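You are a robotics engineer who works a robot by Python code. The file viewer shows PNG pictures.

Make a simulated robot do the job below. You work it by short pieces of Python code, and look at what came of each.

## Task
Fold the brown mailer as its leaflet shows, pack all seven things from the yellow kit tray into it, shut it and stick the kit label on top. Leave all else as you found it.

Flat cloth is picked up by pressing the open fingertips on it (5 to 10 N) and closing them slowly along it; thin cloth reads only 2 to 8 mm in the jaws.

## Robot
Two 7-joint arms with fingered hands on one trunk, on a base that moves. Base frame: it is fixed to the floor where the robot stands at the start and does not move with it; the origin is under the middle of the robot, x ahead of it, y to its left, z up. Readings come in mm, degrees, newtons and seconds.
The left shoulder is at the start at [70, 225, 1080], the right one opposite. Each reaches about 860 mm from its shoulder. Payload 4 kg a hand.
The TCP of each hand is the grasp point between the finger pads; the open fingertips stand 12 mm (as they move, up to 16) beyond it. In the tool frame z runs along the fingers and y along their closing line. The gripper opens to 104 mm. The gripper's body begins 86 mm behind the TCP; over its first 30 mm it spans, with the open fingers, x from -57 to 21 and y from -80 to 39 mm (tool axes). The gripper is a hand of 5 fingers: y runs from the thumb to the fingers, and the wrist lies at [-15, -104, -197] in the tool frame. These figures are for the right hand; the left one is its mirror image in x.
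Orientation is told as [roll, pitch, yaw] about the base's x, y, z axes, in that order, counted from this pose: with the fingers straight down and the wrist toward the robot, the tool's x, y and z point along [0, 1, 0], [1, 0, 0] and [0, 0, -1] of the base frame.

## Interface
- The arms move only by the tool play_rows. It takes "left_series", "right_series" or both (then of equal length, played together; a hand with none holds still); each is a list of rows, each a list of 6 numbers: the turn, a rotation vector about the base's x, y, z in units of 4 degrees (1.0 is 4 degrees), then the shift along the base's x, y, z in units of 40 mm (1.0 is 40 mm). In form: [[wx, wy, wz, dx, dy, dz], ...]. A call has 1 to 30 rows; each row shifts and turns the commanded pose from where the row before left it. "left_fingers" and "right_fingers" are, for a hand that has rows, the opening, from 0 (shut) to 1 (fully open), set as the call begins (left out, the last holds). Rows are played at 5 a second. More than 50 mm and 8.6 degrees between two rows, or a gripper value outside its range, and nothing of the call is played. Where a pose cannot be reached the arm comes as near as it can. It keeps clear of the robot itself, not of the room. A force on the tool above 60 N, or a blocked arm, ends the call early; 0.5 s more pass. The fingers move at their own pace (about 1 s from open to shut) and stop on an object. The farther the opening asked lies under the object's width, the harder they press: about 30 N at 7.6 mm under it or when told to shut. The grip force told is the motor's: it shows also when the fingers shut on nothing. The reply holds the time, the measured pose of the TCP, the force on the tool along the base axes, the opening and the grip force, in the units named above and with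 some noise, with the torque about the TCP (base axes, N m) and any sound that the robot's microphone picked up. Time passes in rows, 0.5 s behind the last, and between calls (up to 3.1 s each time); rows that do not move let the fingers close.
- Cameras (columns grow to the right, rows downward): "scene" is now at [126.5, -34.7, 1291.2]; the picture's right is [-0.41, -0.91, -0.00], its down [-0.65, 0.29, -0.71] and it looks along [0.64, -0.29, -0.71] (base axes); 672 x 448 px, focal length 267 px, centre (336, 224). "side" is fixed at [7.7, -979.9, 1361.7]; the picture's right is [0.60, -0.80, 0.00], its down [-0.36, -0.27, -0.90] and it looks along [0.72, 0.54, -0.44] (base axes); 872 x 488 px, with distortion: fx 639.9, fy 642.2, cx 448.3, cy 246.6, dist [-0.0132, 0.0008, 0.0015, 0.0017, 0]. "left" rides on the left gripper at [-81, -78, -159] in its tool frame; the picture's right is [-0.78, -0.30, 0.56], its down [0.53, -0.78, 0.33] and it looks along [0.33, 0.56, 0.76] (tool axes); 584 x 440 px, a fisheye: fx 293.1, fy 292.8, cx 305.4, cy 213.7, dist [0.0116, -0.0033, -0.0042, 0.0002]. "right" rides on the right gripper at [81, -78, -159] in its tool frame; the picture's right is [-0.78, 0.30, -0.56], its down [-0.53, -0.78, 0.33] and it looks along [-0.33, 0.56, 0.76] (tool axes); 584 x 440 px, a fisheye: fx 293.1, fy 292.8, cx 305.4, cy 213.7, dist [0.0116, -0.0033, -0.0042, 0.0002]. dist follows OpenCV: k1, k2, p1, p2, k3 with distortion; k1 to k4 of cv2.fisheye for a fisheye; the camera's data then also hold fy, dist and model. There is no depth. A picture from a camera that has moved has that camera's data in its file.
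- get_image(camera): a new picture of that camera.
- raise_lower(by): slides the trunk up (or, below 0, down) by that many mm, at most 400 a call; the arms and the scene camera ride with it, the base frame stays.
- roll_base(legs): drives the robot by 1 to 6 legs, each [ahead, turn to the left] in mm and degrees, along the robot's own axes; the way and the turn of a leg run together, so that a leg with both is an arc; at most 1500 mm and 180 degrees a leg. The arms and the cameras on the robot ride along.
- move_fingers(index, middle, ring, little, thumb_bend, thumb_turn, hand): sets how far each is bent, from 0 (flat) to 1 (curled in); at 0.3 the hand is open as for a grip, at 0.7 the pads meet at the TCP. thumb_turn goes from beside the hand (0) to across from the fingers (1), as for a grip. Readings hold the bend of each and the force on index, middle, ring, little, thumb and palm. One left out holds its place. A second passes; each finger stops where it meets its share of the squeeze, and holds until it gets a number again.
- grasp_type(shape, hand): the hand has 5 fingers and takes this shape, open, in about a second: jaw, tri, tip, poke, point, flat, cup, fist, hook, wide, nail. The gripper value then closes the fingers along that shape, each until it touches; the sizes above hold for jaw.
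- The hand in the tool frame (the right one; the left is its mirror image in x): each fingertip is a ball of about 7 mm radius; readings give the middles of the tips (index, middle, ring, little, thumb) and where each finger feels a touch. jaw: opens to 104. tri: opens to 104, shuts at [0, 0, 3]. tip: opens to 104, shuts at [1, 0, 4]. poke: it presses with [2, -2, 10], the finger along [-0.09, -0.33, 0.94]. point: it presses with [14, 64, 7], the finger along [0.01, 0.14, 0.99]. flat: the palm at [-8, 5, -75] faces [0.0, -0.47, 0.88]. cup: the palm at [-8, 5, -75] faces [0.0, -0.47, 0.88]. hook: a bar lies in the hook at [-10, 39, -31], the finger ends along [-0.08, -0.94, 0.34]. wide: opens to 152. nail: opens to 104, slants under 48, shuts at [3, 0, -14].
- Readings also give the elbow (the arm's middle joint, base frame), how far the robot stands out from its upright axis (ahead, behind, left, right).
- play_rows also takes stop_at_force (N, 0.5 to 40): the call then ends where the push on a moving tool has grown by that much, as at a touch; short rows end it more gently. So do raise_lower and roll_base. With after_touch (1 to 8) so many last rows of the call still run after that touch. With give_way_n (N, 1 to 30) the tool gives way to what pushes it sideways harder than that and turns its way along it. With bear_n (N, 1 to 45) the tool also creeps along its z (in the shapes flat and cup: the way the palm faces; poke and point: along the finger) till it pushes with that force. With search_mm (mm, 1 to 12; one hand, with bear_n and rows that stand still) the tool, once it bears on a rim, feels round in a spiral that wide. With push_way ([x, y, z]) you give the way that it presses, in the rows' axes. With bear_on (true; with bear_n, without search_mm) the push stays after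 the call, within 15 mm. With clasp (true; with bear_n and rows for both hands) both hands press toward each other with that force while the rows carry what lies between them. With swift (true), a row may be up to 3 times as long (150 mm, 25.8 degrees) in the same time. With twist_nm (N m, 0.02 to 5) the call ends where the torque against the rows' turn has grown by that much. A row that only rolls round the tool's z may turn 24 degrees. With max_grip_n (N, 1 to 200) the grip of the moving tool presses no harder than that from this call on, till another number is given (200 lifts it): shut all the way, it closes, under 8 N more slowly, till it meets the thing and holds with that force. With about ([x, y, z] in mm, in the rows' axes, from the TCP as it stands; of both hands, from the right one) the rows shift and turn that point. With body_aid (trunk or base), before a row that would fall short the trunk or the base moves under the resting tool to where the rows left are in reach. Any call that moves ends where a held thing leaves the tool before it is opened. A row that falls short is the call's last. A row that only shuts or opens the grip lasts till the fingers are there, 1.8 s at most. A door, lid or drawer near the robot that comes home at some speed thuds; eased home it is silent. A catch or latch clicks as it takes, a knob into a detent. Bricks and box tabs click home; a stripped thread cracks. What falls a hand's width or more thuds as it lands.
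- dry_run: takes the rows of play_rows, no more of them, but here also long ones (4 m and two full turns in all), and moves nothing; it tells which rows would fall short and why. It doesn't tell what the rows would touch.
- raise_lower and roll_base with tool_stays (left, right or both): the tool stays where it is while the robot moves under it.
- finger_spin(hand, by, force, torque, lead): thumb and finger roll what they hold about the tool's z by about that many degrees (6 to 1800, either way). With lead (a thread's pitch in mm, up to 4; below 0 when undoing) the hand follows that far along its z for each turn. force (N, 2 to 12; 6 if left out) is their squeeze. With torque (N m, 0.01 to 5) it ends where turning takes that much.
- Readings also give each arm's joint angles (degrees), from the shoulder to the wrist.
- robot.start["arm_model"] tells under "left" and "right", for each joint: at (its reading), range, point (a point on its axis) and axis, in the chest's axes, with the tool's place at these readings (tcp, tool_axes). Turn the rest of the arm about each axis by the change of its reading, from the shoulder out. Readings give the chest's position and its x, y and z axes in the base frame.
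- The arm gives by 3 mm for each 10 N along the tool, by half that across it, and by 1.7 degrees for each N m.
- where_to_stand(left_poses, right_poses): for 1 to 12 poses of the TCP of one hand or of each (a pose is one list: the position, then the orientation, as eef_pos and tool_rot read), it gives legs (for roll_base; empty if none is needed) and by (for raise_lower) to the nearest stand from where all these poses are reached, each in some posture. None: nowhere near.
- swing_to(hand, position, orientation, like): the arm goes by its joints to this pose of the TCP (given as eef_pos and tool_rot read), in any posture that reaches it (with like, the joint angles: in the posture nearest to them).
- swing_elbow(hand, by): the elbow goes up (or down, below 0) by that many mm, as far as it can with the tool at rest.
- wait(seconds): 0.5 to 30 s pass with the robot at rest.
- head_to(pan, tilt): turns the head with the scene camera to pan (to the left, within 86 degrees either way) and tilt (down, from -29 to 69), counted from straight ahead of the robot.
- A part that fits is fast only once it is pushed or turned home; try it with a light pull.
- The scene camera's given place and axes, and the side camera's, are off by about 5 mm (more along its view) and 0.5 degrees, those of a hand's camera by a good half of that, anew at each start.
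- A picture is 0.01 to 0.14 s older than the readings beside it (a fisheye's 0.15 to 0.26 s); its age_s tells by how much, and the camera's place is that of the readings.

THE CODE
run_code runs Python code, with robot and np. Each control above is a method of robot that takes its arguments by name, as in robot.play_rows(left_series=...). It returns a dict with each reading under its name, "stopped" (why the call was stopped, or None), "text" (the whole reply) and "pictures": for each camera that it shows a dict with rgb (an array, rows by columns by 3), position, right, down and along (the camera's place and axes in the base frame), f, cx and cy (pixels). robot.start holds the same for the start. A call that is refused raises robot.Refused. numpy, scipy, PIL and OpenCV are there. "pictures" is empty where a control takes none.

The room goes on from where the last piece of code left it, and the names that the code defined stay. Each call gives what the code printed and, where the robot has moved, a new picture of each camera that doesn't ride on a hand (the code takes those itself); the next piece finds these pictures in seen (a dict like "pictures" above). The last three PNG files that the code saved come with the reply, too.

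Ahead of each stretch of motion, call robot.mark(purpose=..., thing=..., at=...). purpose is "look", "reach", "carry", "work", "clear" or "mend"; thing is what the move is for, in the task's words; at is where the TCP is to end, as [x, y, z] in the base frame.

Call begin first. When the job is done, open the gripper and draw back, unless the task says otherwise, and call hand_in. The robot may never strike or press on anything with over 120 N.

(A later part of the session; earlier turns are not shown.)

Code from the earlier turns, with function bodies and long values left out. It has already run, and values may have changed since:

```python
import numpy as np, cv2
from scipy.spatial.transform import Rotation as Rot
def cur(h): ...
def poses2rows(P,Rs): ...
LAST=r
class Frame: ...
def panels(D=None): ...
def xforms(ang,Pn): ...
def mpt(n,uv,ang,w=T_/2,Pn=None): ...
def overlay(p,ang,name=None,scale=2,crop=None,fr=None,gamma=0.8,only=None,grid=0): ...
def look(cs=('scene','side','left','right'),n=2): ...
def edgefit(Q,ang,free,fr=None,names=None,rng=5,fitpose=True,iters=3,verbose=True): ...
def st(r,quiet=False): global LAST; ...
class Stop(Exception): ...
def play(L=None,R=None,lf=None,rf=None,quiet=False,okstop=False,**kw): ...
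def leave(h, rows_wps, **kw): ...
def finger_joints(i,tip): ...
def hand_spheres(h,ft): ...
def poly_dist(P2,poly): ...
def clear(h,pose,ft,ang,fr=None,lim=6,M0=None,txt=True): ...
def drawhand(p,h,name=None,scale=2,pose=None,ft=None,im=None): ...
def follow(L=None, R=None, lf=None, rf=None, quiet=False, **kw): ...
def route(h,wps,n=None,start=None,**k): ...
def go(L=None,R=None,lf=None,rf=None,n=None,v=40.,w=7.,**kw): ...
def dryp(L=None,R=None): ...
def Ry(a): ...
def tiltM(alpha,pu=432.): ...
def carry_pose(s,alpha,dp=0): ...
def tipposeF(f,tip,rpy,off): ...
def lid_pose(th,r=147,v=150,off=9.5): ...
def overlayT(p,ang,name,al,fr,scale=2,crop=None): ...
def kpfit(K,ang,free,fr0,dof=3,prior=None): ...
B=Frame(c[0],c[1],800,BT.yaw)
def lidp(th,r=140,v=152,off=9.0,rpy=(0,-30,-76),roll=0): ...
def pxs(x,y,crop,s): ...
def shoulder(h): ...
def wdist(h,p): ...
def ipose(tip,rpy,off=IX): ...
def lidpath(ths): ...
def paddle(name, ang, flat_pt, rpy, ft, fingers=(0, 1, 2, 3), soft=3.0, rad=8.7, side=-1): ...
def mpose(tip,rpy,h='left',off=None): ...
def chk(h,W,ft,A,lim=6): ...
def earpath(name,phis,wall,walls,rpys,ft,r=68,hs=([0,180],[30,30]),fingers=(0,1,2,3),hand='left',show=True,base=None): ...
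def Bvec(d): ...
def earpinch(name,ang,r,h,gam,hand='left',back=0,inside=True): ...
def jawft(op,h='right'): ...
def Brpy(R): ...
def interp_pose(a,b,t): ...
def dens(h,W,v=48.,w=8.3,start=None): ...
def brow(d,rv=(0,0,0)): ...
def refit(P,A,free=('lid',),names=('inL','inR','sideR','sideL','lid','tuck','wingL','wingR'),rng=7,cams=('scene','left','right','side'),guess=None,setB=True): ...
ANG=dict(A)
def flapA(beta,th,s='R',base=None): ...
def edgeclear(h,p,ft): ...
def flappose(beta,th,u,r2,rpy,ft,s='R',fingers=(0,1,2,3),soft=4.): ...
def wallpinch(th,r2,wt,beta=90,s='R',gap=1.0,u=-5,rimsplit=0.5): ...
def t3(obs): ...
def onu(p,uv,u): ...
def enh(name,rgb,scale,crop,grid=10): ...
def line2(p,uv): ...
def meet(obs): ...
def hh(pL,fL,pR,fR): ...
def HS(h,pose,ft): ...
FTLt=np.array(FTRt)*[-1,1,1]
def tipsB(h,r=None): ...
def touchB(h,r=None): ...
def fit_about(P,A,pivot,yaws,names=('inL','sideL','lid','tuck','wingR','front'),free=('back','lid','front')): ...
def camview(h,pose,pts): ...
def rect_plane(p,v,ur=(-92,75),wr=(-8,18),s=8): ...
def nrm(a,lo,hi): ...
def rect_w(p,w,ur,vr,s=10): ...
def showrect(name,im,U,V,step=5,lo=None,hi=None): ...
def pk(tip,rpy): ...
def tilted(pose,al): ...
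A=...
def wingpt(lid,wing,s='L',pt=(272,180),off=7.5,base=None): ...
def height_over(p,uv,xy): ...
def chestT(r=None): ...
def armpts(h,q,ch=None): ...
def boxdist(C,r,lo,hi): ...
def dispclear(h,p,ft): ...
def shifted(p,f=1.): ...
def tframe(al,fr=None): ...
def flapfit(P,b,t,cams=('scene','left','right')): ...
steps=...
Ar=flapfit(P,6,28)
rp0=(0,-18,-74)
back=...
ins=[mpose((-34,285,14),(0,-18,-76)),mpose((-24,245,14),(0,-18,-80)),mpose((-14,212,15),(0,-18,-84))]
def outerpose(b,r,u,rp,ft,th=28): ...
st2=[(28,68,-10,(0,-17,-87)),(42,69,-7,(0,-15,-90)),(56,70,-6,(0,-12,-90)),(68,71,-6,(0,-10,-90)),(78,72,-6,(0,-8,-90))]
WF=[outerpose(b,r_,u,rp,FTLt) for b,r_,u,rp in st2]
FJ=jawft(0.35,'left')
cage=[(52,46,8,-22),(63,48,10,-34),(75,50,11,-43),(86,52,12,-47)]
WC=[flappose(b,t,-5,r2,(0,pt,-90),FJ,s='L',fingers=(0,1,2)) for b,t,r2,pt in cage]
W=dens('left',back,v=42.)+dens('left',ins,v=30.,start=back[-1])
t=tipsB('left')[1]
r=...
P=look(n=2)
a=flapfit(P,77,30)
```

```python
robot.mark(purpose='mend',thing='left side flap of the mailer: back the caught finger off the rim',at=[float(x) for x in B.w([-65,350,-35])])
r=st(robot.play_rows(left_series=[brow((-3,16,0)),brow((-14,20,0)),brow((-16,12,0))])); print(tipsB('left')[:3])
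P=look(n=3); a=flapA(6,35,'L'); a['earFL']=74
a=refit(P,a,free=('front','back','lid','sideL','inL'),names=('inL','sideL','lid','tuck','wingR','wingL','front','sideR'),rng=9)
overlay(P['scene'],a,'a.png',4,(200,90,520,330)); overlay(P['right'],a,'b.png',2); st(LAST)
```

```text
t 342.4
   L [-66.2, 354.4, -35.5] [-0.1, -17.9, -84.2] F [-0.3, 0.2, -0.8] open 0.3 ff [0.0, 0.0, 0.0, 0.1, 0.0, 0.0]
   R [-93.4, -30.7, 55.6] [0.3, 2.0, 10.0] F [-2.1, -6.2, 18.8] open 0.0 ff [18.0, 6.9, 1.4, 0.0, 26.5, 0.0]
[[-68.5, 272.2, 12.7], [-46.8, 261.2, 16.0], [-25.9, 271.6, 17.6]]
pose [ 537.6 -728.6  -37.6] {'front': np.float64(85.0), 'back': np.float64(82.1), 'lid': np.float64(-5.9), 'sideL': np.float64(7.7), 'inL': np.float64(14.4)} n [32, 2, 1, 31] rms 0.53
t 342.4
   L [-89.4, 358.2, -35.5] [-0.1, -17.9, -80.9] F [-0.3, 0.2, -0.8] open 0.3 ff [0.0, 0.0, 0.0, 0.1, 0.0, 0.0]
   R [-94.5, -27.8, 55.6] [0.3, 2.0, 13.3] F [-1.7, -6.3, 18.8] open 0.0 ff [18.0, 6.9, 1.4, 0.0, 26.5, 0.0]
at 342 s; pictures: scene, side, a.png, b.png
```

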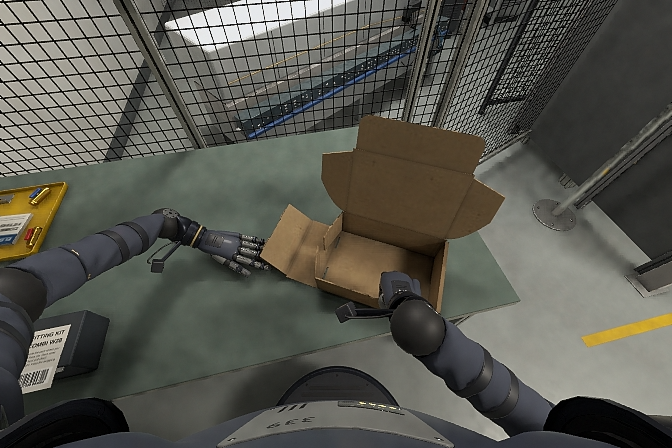

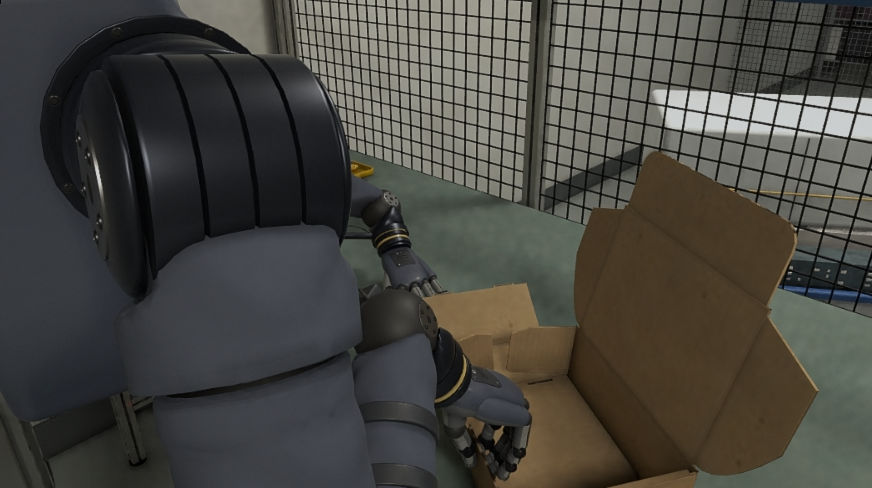

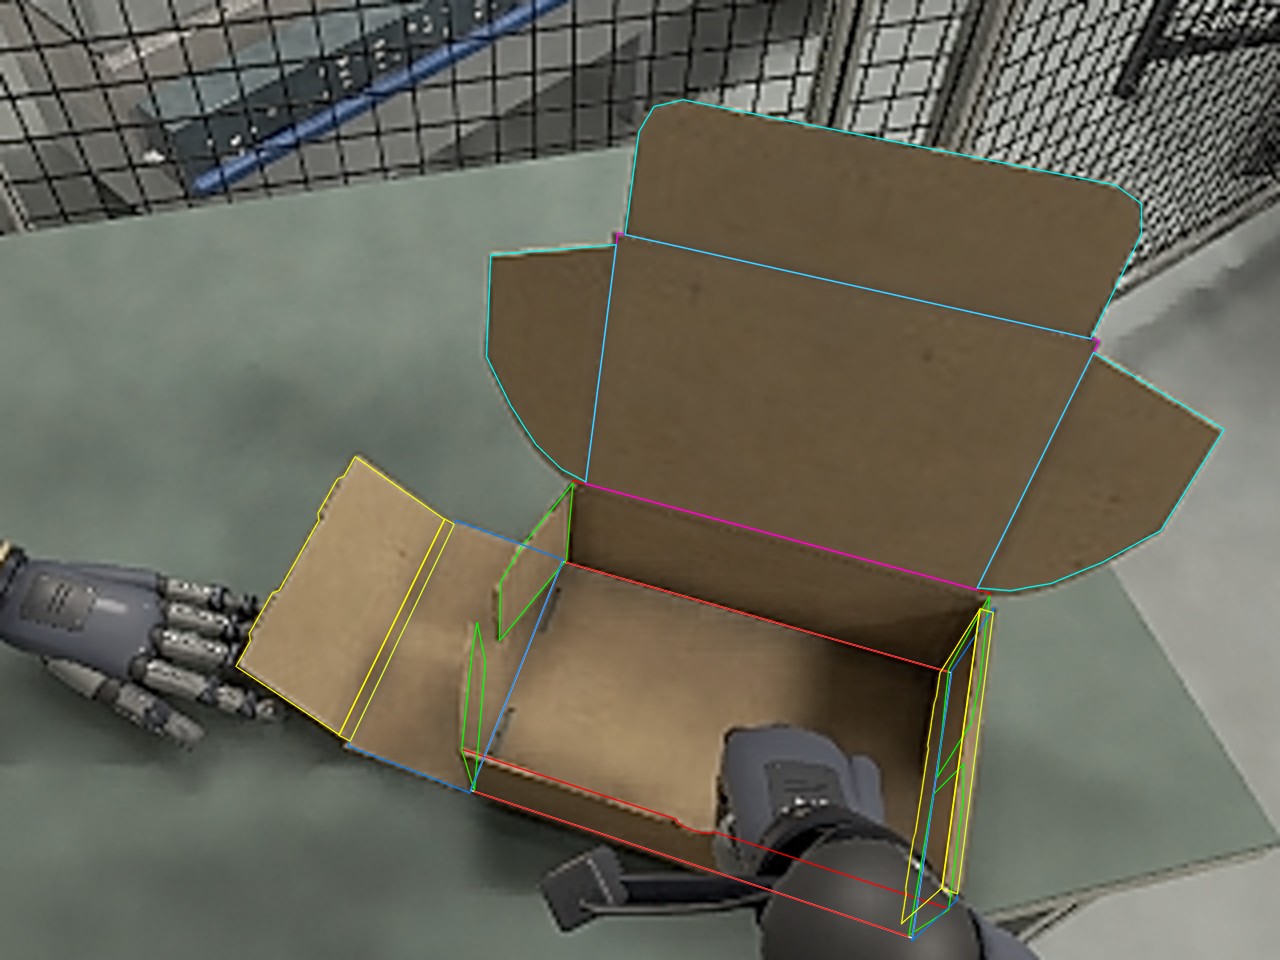

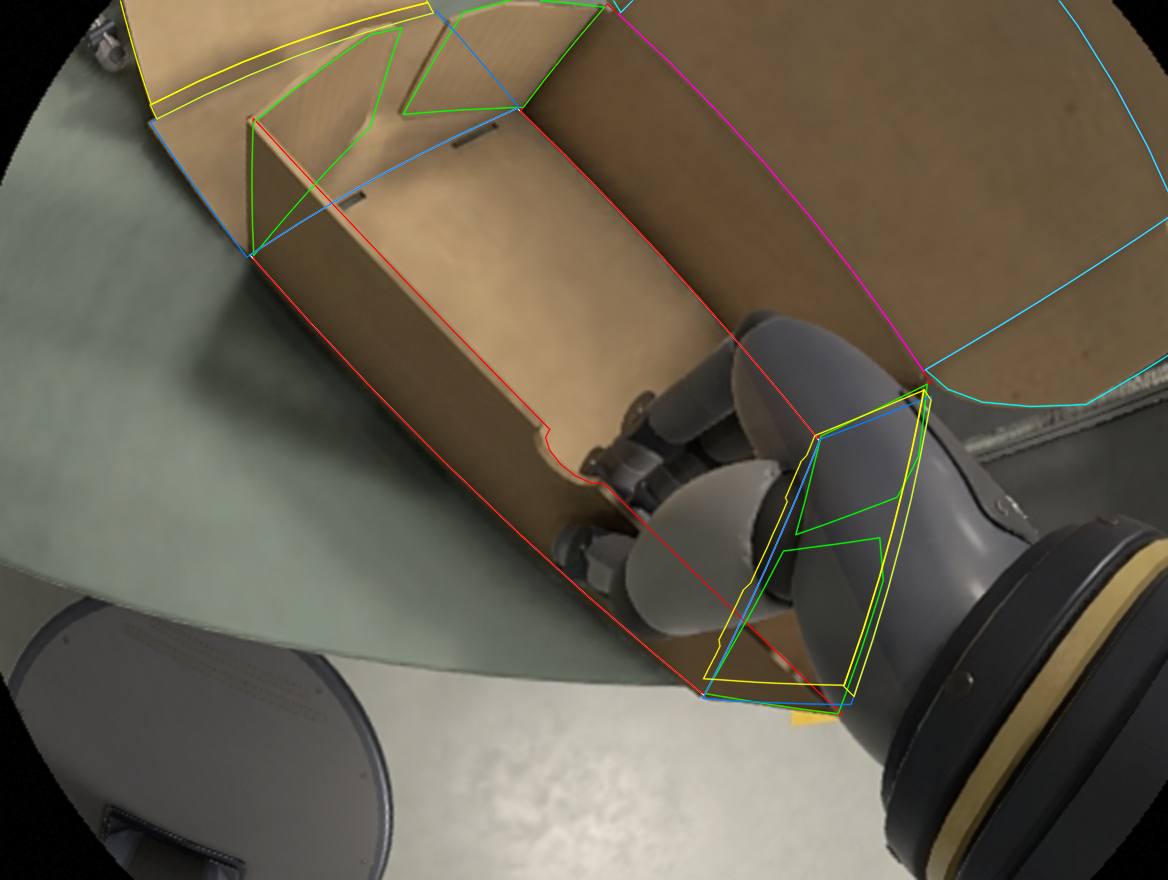

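```python
for k in ('front','back','lid'): A[k]=ANG[k]=float(a[k])
A['front']=ANG['front']=83.5
m=cur('right'); unl=(m[0]+Bvec([0.5,2.5,0]),m[1]); cmd=(unl[0]-[0,0,9],m[1])
o=B.o+Bvec([0.5,2.5,0]); B.set(o[0],o[1],800,B.yaw)
def rows_of(Ps): return poses2rows(np.array([p for p,_ in Ps]),[r_ for _,r_ in Ps])
up=[cmd,unl]+[tilted(unl,x) for x in (3,7,11)]
l0=cur('left'); rp=(0,-18,-80)
ins=[mpose((-64,245,15),rp),mpose((-58,224,14.5),rp),mpose((-52,206,14.5),rp)]
print(clear('left',ins[-1],FTLt,flapA(7.7,29,'L'),lim=10,M0=tiltM(11,92.6)))
robot.mark(purpose='work',thing='the mailer: tip it so that the fingers pass under its left outer wall',at=[float(x) for x in ins[-1][0]])
r=st(robot.play_rows(right_series=rows_of(up+[up[-1]]*3),left_series=rows_of([l0]*5+ins))); print(touchB('left'),tipsB('left')[:3])
if np.linalg.norm(r['left_contact_force'])<3:
    q1=outerpose(28,68,-42,(0,-17,-83),FTLt); l1=ins[-1]
    r=st(robot.play_rows(right_series=rows_of(up[::-1]),left_series=rows_of([interp_pose(l1,q1,t) for t in (0,0.25,0.5,0.75,1)]))); print(touchB('left'),tipsB('left')[:3])
P=look(n=2); a=flapA(28,29,'L'); a['earFL']=74
overlay(P['scene'],a,'a.png',6,(240,190,400,310)); overlay(P['right'],a,'b.png',2)
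```

```text
middle-table:7.2, ring-rimL:8.8, ring-inL:8.8, ring-sideL:8.9, ring-table:9.8, index-sideL:9.9, index-rimL:9.9, index-table:9.9, middle-sideL:10.0, middle-rimL:10.0
t 345.0
   L [-80.8, 296.2, -38.5] [-0.2, -17.8, -79.9] F [0.3, -0.0, -0.2] open 0.3 ff [0.0, 0.1, 0.0, 0.0, 0.0, 0.1]
   R [-82.2, -30.0, 89.5] [3.1, 13.1, 14.2] F [-0.7, -0.2, 0.7] open 0.0 ff [15.6, 5.8, 1.4, 0.0, 23.1, 0.0]
[] [[-77.2, 213.2, 8.0], [-54.3, 204.2, 12.4], [-34.3, 216.5, 14.4]]
t 346.3
   L [-63.6, 290.8, -29.9] [-0.1, -16.4, -82.5] F [-0.0, 1.4, -5.9] open 0.3 ff [0.0, 5.8, 0.0, 0.0, 0.1, 0.0]
   R [-94.0, -28.1, 52.8] [0.6, 1.8, 13.5] F [-1.7, -0.4, 17.5] open 0.0 ff [19.2, 6.8, 1.0, 0.1, 25.7, 0.0]
[None, [-43.3, 215.7, 32.0], None, None, None] [[-64.3, 207.3, 15.8], [-40.3, 199.4, 13.4], [-20.7, 207.8, 20.9]]
at 346 s; pictures: scene, side, a.png, b.png
```

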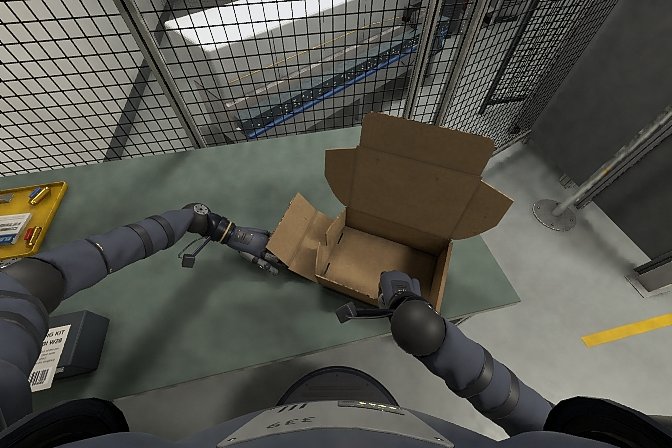

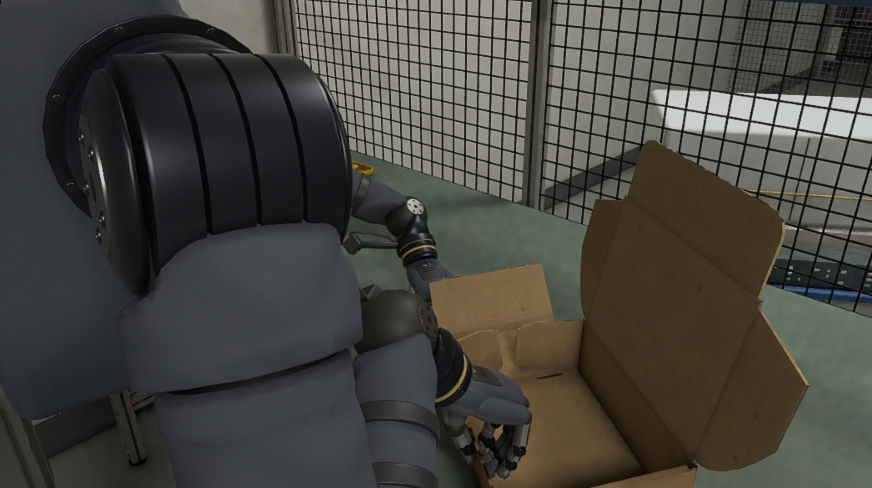

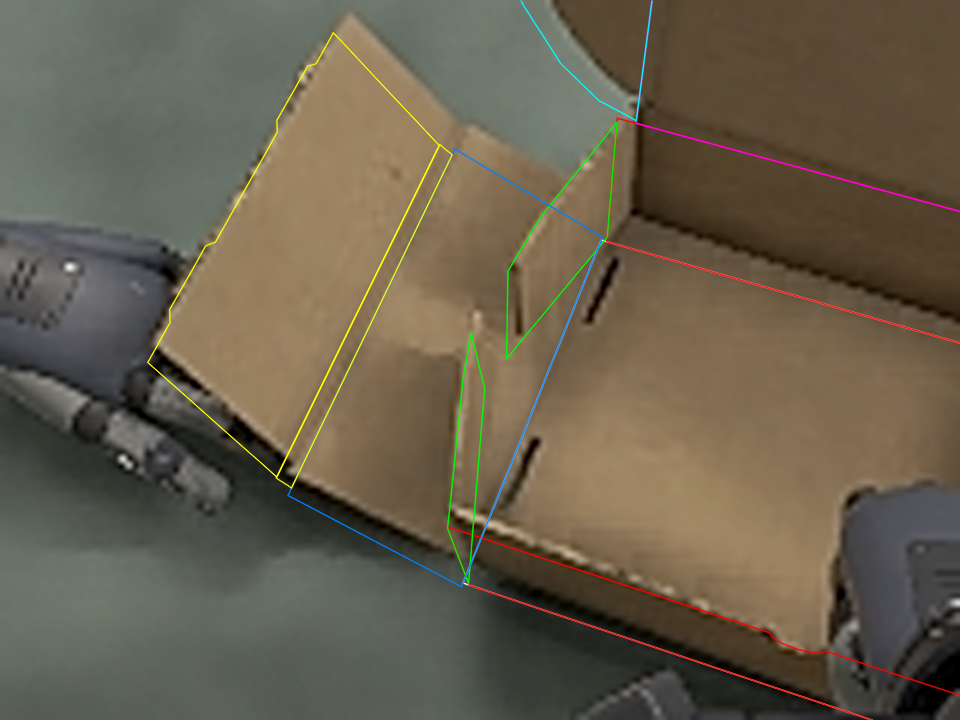

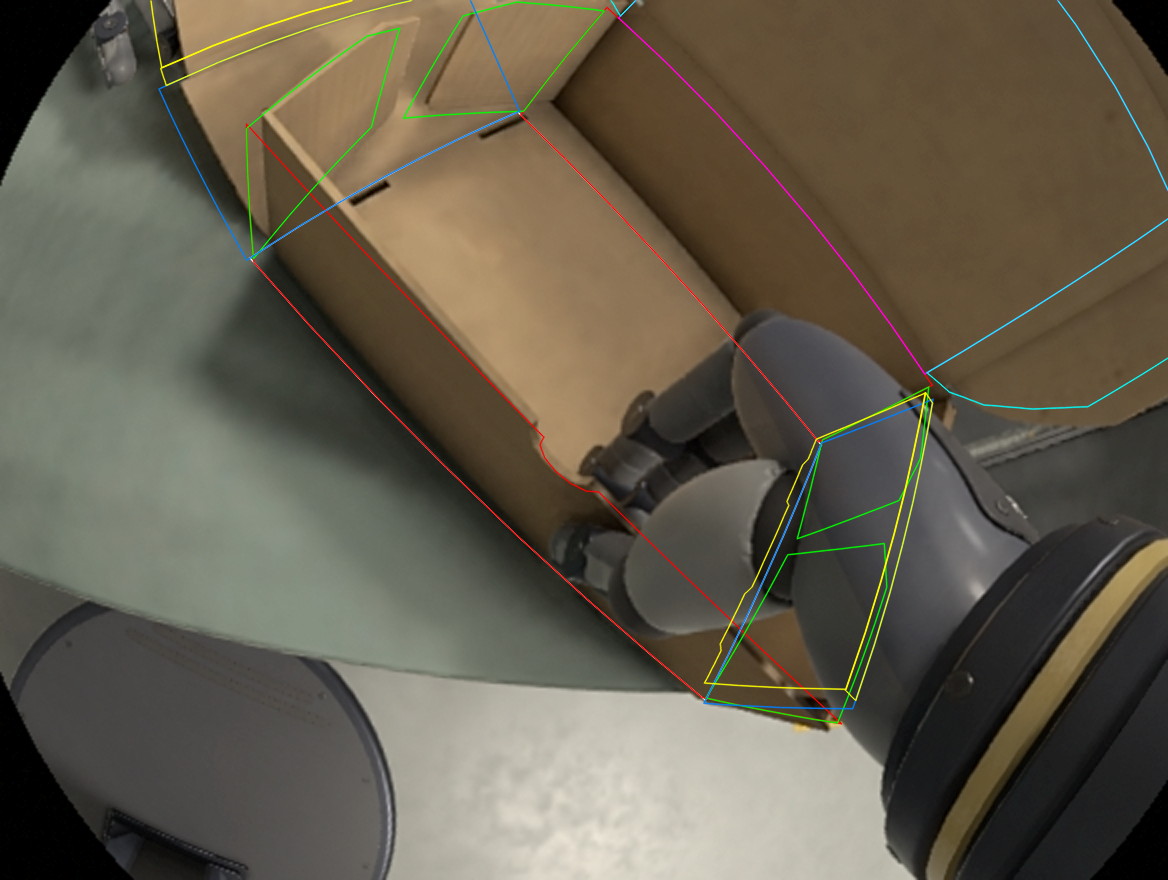

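```python
robot.mark(purpose='mend',thing='left ears of the mailer, which block the side wall: bend them further in',at=[float(x) for x in B.w([-40,290,110])])
l0=cur('left')
WL=[l0,(l0[0]+Bvec([-3,22,-3]),l0[1]),(l0[0]+Bvec([-8,62,-2]),l0[1]),(l0[0]+Bvec([-12,102,6]),l0[1]),(l0[0]+Bvec([-8,122,45]),l0[1]),(l0[0]+Bvec([0,115,90]),l0[1]),(l0[0]+Bvec([8,85,122]),l0[1]),(l0[0]+Bvec([14,45,140]),l0[1])]
m=cur('right'); cmd=(m[0]-[0,0,7],m[1]); Rz=Rot.from_euler('z',5,degrees=True).as_matrix()
tg=(m[0]+Bvec([32,14,0]),Rz@m[1])
WR=[cmd,cmd,cmd,cmd,(m[0]+[0,0,1.5],m[1]),interp_pose((m[0]+[0,0,2],m[1]),tg,0.5),(tg[0]+[0,0,1.5],tg[1]),(tg[0]-[0,0,7],tg[1])]
print([dispclear('left',p,FTLt) for p in WL],[wdist('left',p) for p in WL])
a_=dict(left_series=rows_of(WL),right_series=rows_of(WR)); d=robot.dry_run(**a_)['text']; print(d[:200])
if 'every row' in d:
    r=st(robot.play_rows(**a_)); r=st(robot.grasp_type(shape='poke',hand='left'))
    P=look(n=3); a=flapA(8,29,'L'); a['earFL']=74
    o=B.o+Bvec([34,14,0]); 
    a=refit(P,a,free=('front','back','lid','sideL','inL','earFL','earBL'),names=('inL','sideL','lid','tuck','wingR','wingL','front','sideR','earFL','earBL'),rng=9,guess=Frame(o[0],o[1],800,B.yaw+3))
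    overlay(P['scene'],a,'a.png',4,(200,90,520,330)); overlay(P['right'],a,'b.png',2); overlay(P['left'],a,'c.png',2); st(LAST)
```

```text
[np.float64(195.0), np.float64(177.0), np.float64(148.0), np.float64(127.0), np.float64(138.0), np.float64(172.0), np.float64(207.0), np.float64(238.0)] [np.float64(553.0), np.float64(563.0), np.float64(579.0), np.float64(595.0), np.float64(589.0), np.float64(569.0), np.float64(543.0), np.float64(518.0)]
every row is in reach
left fingertips at the last pose, as now bent (base frame): [[654.0, -497.0, 959.0], [667.0, -517.0, 957.0], [689.0, -522.0, 965.0], [721.0, -513.0, 970.0], [650.0, -446.0, 975.0
t 348.8
   L [-49.0, 331.8, 114.8] [0.1, -16.8, -82.7] F [0.0, 0.3, 0.3] open 0.3 ff [0.1, 0.2, 0.1, 0.0, 0.0, 0.0]
   R [-63.5, -14.9, 53.4] [0.5, 2.1, 18.6] F [-3.8, -3.8, 18.1] open 0.0 ff [18.5, 5.5, 0.2, 0.0, 25.7, 0.0]
t 349.7
   L [-49.0, 331.8, 115.0] [0.1, -16.8, -82.7] F [0.3, -0.0, -1.2] open 0.3 ff [0.1, 0.1, 0.0, 0.0, 0.0, 0.0]
   R [-63.5, -14.9, 53.4] [0.5, 2.1, 18.6] F [-3.9, -4.1, 16.8] open 0.0 ff [18.5, 5.5, 0.2, 0.0, 25.5, 0.1]
pose [ 570.  -743.1  -41.1] {'front': np.float64(83.5), 'back': np.float64(83.5), 'lid': np.float64(-7.9), 'sideL': np.float64(7.8), 'inL': np.float64(14.4), 'earFL': np.float64(74.0), 'earBL': np.float64(72.9)} n [48, 1, 8, 33] rms 0.56
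t 349.7
   L [-102.9, 320.4, 115.0] [0.1, -16.8, -79.2] F [0.3, -0.0, -1.2] open 0.3 ff [0.1, 0.1, 0.0, 0.0, 0.0, 0.0]
   R [-96.1, -26.6, 53.4] [0.5, 2.1, 22.1] F [-3.6, -4.4, 16.8] open 0.0 ff [18.5, 5.5, 0.2, 0.0, 25.5, 0.1]
at 350 s; pictures: scene, side, a.png, b.png, c.png
```

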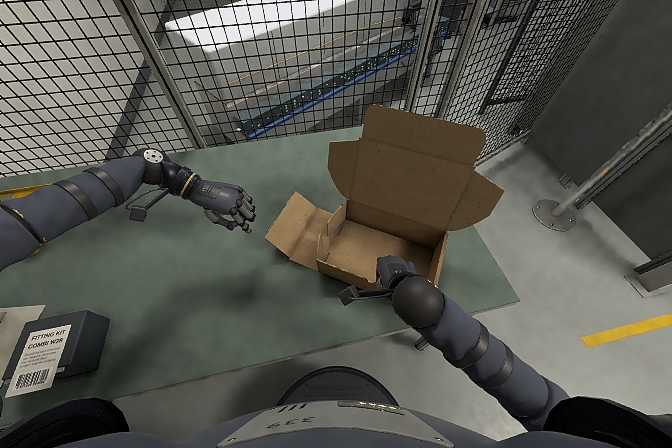

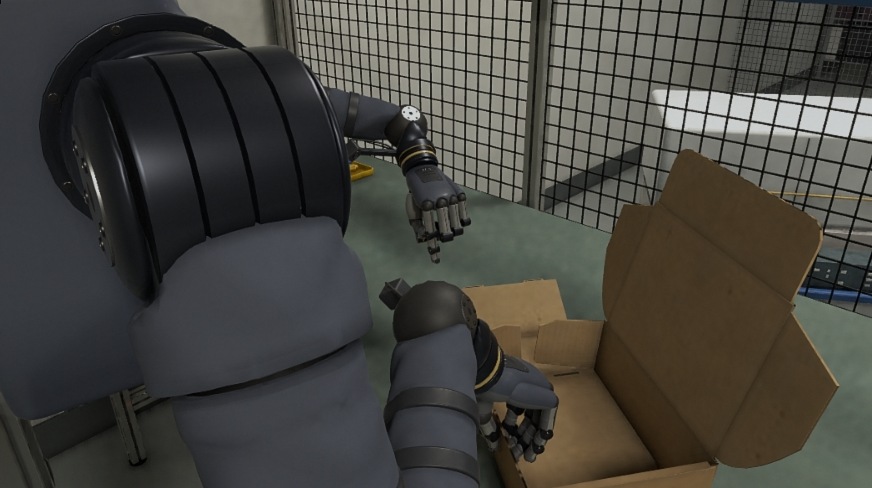

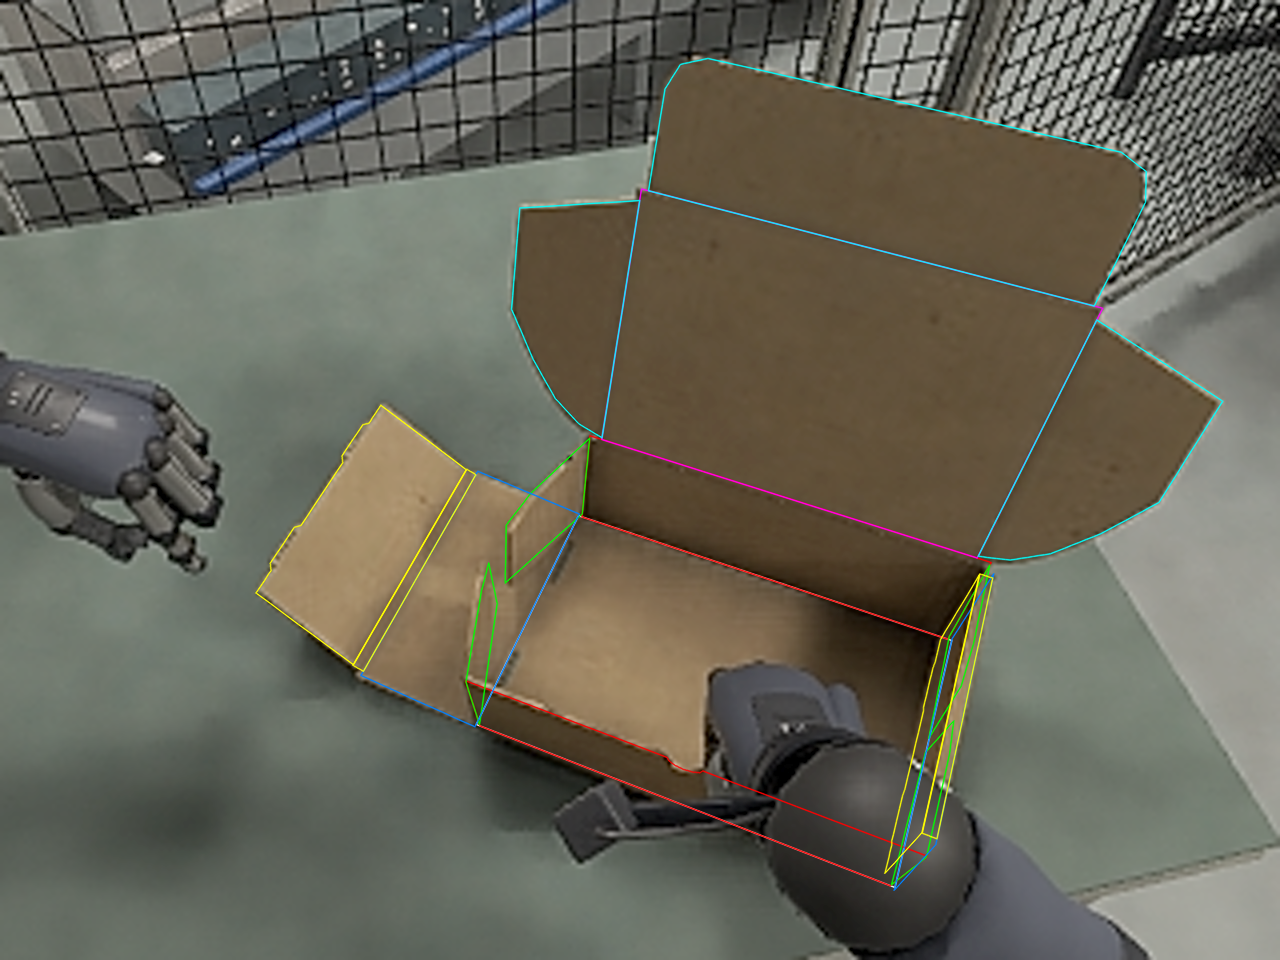

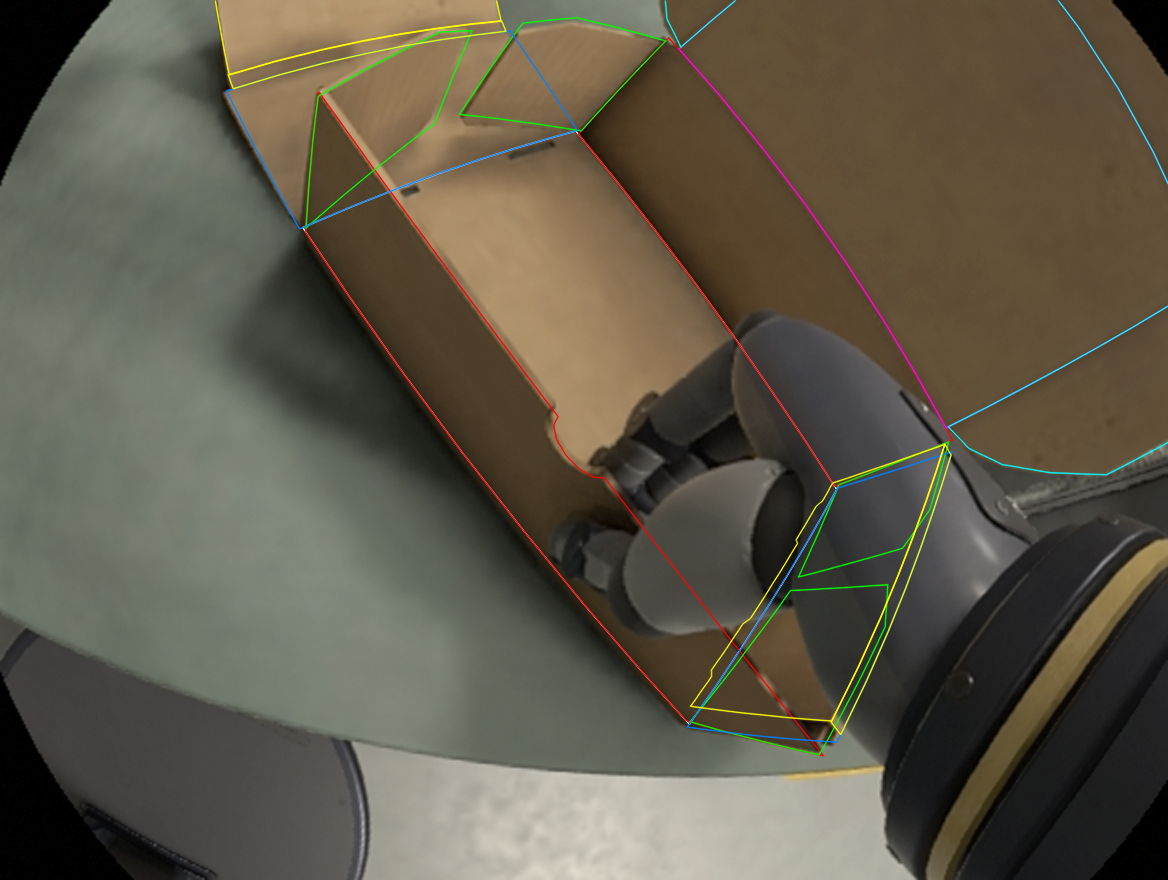

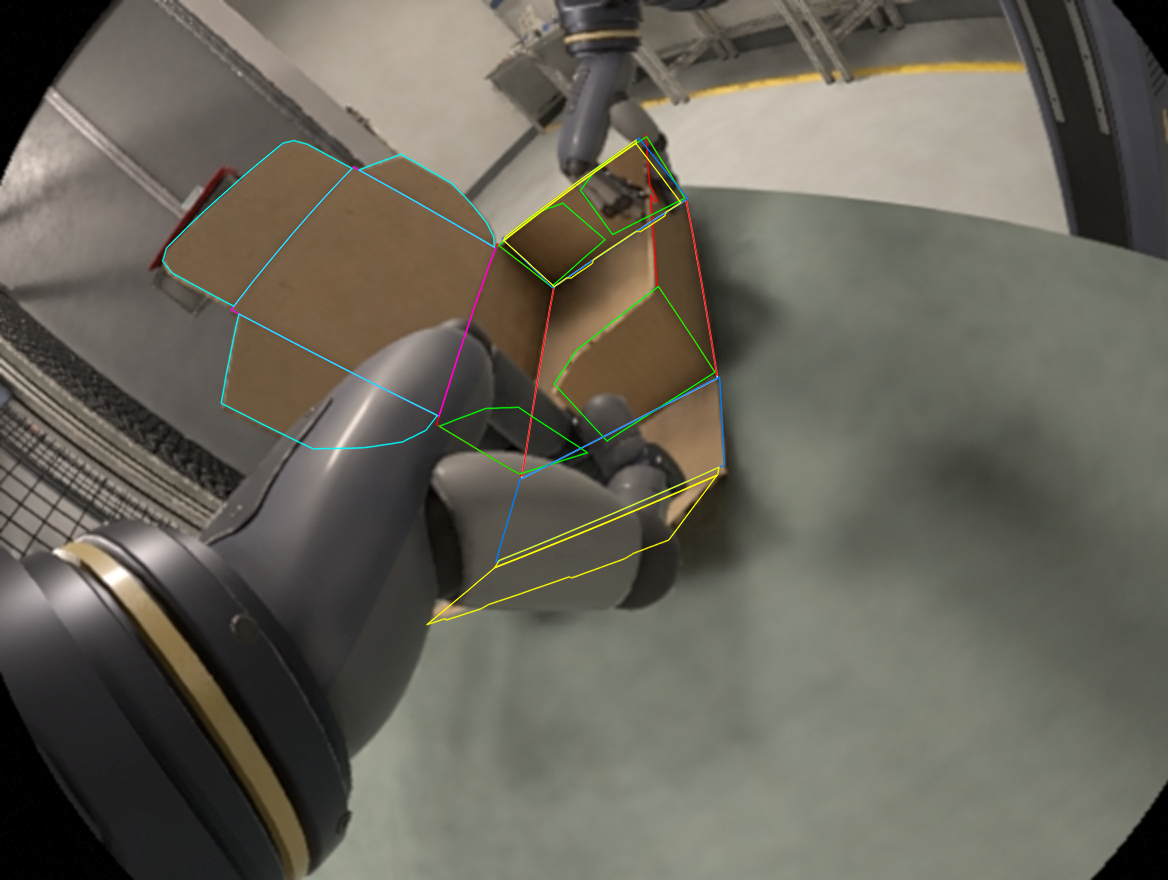

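```python
for k in ('front','back','lid'): A[k]=ANG[k]=float(a[k])
A.update(sideL=7.8,rimL=14.4,inL=14.4,earFL=71,earBL=73); ANG.update(A)
FPK=np.array([[-2.4,1.0,2.9],[8.8,-3.6,-47.6],[25.7,-6.8,-54.8],[37.5,-8.2,-60.9],[-6.2,-2.9,-42.0]])
def earpoke(name,phi,rp,r=62,h=60,gap=-1.0):
    aa=dict(A); aa[name]=phi; M=xforms(aa,panels())[name]; sg=-1 if name[3]=='F' else 1
    n=-M[:3,2]; c=M[:3,:3]@np.r_[sg*(91.3+h),135.7+r,0]+M[:3,3]
    c=c+n*9; c[2]=h
    p=mpose(c,rp,off=FPK[0]); C,rad,nm=HS('left',p,FPK); Cl=(C-B.o)@B.R
    L=(Cl-M[:3,3])@M[:3,:3]; m=(np.array(nm)=='index')&(abs(L[:,0])<91.3+78)
    d=(-L[m,2]-rad[m]).min()
    return mpose(c+n*(gap-d),rp,off=FPK[0]),aa
def earstroke(name,phis,rps):
    out=[]
    for ph,rp in zip(phis,rps):
        p,aa=earpoke(name,ph,rp); out.append(p)
        print(name,ph,B.l(p[0]+p[1]@FPK[0]).round(0),wdist('left',p),hh(p,FPK,cur('right'),jawft(0))[0],clear('left',p,FPK,aa,lim=6))
    return out
phis=[64,80,98,116,134,150,162,172]
WFe=earstroke('earFL',phis,[(0,-19,y) for y in np.linspace(-70,-80,8)])
WBe=earstroke('earBL',phis,[(0,pt,y) for pt,y in zip(np.linspace(-19,-32,8),np.linspace(-45,-12,8))])
```

```text
earFL 64 [-51. 181.  60.] 498.0 160.4 index-earFL:-1.5
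earFL 80 [-41. 166.  60.] 504.0 147.0 index-earFL:-1.4
earFL 98 [-35. 145.  60.] 507.0 128.3 index-earFL:-1.4
earFL 116 [-36. 123.  60.] 504.0 106.7 index-earFL:-1.4
earFL 134 [-44. 102.  60.] 495.0 84.2 index-earFL:-1.2
earFL 150 [-58.  87.  60.] 485.0 66.7 index-earFL:-1.4, thumb-earFL:2.6
earFL 162 [-71.  79.  60.] 476.0 57.7 thumb-earFL:-3.2, index-earFL:-1.4
earFL 172 [-82.  75.  60.] 470.0 53.1 thumb-earFL:-7.6, thumb-front:-1.9, index-earFL:-1.4
earBL 64 [ 49. 175.  60.] 515.0 167.3 index-earBL:-1.4, thumb-earBL:4.3
earBL 80 [ 40. 161.  60.] 494.0 139.5 index-earBL:-1.4
earBL 98 [ 35. 142.  60.] 476.0 109.4 index-earBL:-1.4
earBL 116 [ 36. 122.  60.] 464.0 81.4 index-earBL:-1.4
earBL 134 [ 43. 104.  60.] 460.0 60.5 index-earBL:-1.4
earBL 150 [55. 89. 60.] 463.0 52.0 index-earBL:-1.4
earBL 162 [66. 81. 60.] 467.0 35.0 index-earBL:-1.4
earBL 172 [77. 76. 60.] 474.0 14.1 index-earBL:-1.4
at 350 s; pictures: none, as the robot has not moved
```

```python
def earstroke(name,phis,rps,hs):
    out=[]
    for ph,rp,h in zip(phis,rps,hs):
        p,aa=earpoke(name,ph,rp,h=h); out.append(p)
        print(name,ph,B.l(p[0]+p[1]@FPK[0]).round(0),wdist('left',p),hh(p,FPK,cur('right'),jawft(0))[0],clear('left',p,FPK,aa,lim=7))
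    return out
phis=[62,80,98,116,134,150,162,173]
WFe=earstroke('earFL',phis,[(0,pt,y) for pt,y in zip(np.linspace(-15,-3,8),np.linspace(-72,-80,8))],np.linspace(62,65,8))
WBe=earstroke('earBL',phis,[(0,pt,y) for pt,y in zip(np.linspace(-15,-28,8),np.linspace(-50,-24,8))],[61]*8)
def lift(p,d): return (p[0]+Bvec(d),p[1])
S1=dens('left',route('left',[lift(WFe[0],(-5,25,40)),WFe[0]]))+dens('left',WFe[1:],v=30.,start=WFe[0])
T12=dens('left',route('left',[lift(WFe[-1],(14,6,42)),lift(WBe[0],(-10,0,48)),WBe[0]],start=WFe[-1]),start=WFe[-1])
S2=dens('left',WBe[1:],v=30.,start=WBe[0])
print(len(S1),len(T12),len(S2),dryp(L=S1+T12+S2))
for p in S1[:6]+T12: print(B.l(p[0]+p[1]@FPK[0]).round(0),clear('left',p,FPK,dict(A,earFL=85 if p in [] else A['earFL']),lim=4) if True else '')
```

```text
earFL 62 [-54. 184.  61.] 494.0 160.2 index-earFL:-1.4
earFL 80 [-41. 168.  62.] 499.0 145.3 index-earFL:-1.4
earFL 98 [-35. 148.  63.] 500.0 126.3 index-earFL:-1.4
earFL 116 [-35. 126.  64.] 495.0 103.9 index-earFL:-1.1
earFL 134 [-43. 104.  64.] 485.0 79.8 index-earFL:-0.5
earFL 150 [-57.  88.  64.] 471.0 59.8 index-earFL:-1.1, thumb-earFL:4.1
earFL 162 [-70.  80.  65.] 460.0 48.5 index-earFL:-1.2, thumb-earFL:-0.1
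earFL 173 [-84.  75.  65.] 449.0 42.4 index-earFL:-1.4, thumb-earFL:-1.2, thumb-front:-0.8, index-front:6.1
earBL 62 [ 51. 178.  61.] 528.0 179.7 index-earBL:-1.4, thumb-earBL:6.3
earBL 80 [ 40. 162.  61.] 507.0 153.5 index-earBL:-1.4
earBL 98 [ 35. 144.  61.] 490.0 126.3 index-earBL:-1.4
earBL 116 [ 35. 124.  61.] 479.0 100.3 index-earBL:-1.4
earBL 134 [ 42. 105.  62.] 474.0 79.1 index-earBL:-1.4
earBL 150 [54. 90. 62.] 476.0 67.4 index-earBL:-1.4
earBL 162 [65. 81. 62.] 479.0 63.8 index-earBL:-1.4
earBL 173 [77. 76. 61.] 484.0 50.0 index-earBL:-1.4, middle-lid:3.1, ring-lid:3.3, index-back:6.4
13 8 7 every row is in reach
[-98. 303. 111.] 
[-86. 272. 108.] 
[-73. 242. 105.] 
[-60. 211. 102.] 
[-56. 192.  75.] 
[-54. 184.  61.] 
[-77.  78.  83.] 
[-61.  89. 107.] 
[-37. 110. 107.] 
[-13. 130. 108.] 
[ 10. 151. 108.] 
[ 34. 172. 109.] 
[ 47. 178.  80.] 
[ 51. 178.  61.]
at 350 s; pictures: scene, side
```

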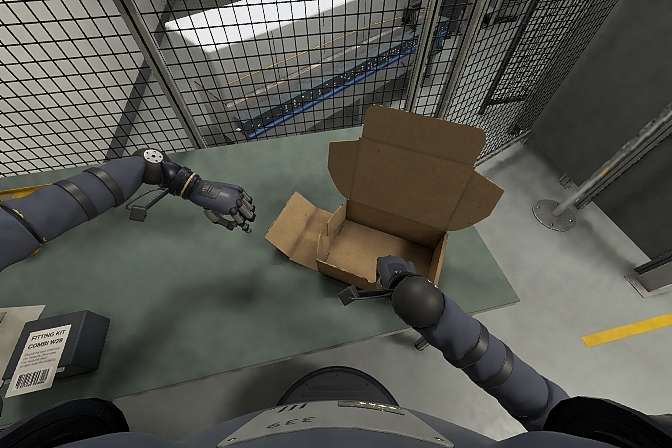

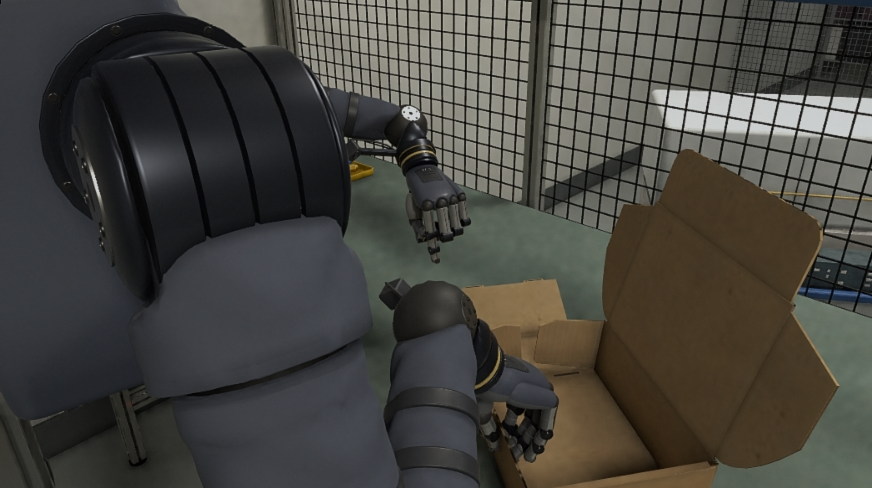

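```python
WFe[-2]=lift(WFe[-2],(0,0,2)); WFe[-1]=lift(WFe[-1],(0,0,3.5))
S1=dens('left',route('left',[lift(WFe[0],(-5,25,40)),WFe[0]]))+dens('left',WFe[1:],v=30.,start=WFe[0])
robot.mark(purpose='mend',thing='front left ear of the mailer: bend it further in',at=[float(x) for x in WFe[-1][0]])
r=follow(L=S1); print(touchB('left'),tipsB('left')[0])
P=look(('right','scene'),2); overlay(P['right'],dict(A,earFL=173),'b.png',4,(120,0,400,260),only=['earFL','front'])
T12=dens('left',route('left',[lift(WFe[-1],(12,5,40)),lift(WBe[0],(-10,0,48)),WBe[0]]))
robot.mark(purpose='mend',thing='back left ear of the mailer: bend it further in',at=[float(x) for x in WBe[-1][0]])
r=follow(L=T12); print(touchB('left'),tipsB('left')[0])
P=look(n=2); overlay(P['right'],dict(A,earFL=85),'a.png',5,(120,0,340,160),only=['earFL','front','earBL','base']); overlay(P['left'],dict(A,earFL=85),'c.png',2)
```

```text
t 352.8
   L [-80.1, 80.3, 70.3] [0.3, -3.1, -80.2] F [2.9, 0.8, 0.2] open 0.3 ff [3.2, 0.0, 0.0, 0.0, 0.0, 0.0]
   R [-95.9, -26.5, 53.3] [0.7, 2.2, 22.1] F [-3.2, -5.2, 16.7] open 0.0 ff [18.3, 5.3, 0.2, 0.0, 25.9, 0.0]
[[-87.3, 76.0, 72.2], None, None, None, None] [-80.8, 77.0, 66.1]
t 354.9
   L [52.6, 180.9, 63.0] [-0.4, -14.9, -50.2] F [0.5, -0.5, 0.3] open 0.3 ff [0.0, 0.0, 0.0, 0.0, 0.0, 0.0]
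   R [-96.0, -26.5, 53.3] [0.7, 2.2, 22.1] F [-2.0, -4.0, 16.0] open 0.0 ff [18.7, 5.5, 0.2, 0.0, 25.4, 0.1]
[] [51.9, 179.3, 60.0]
at 355 s; pictures: scene, side, b.png, a.png, c.png
```

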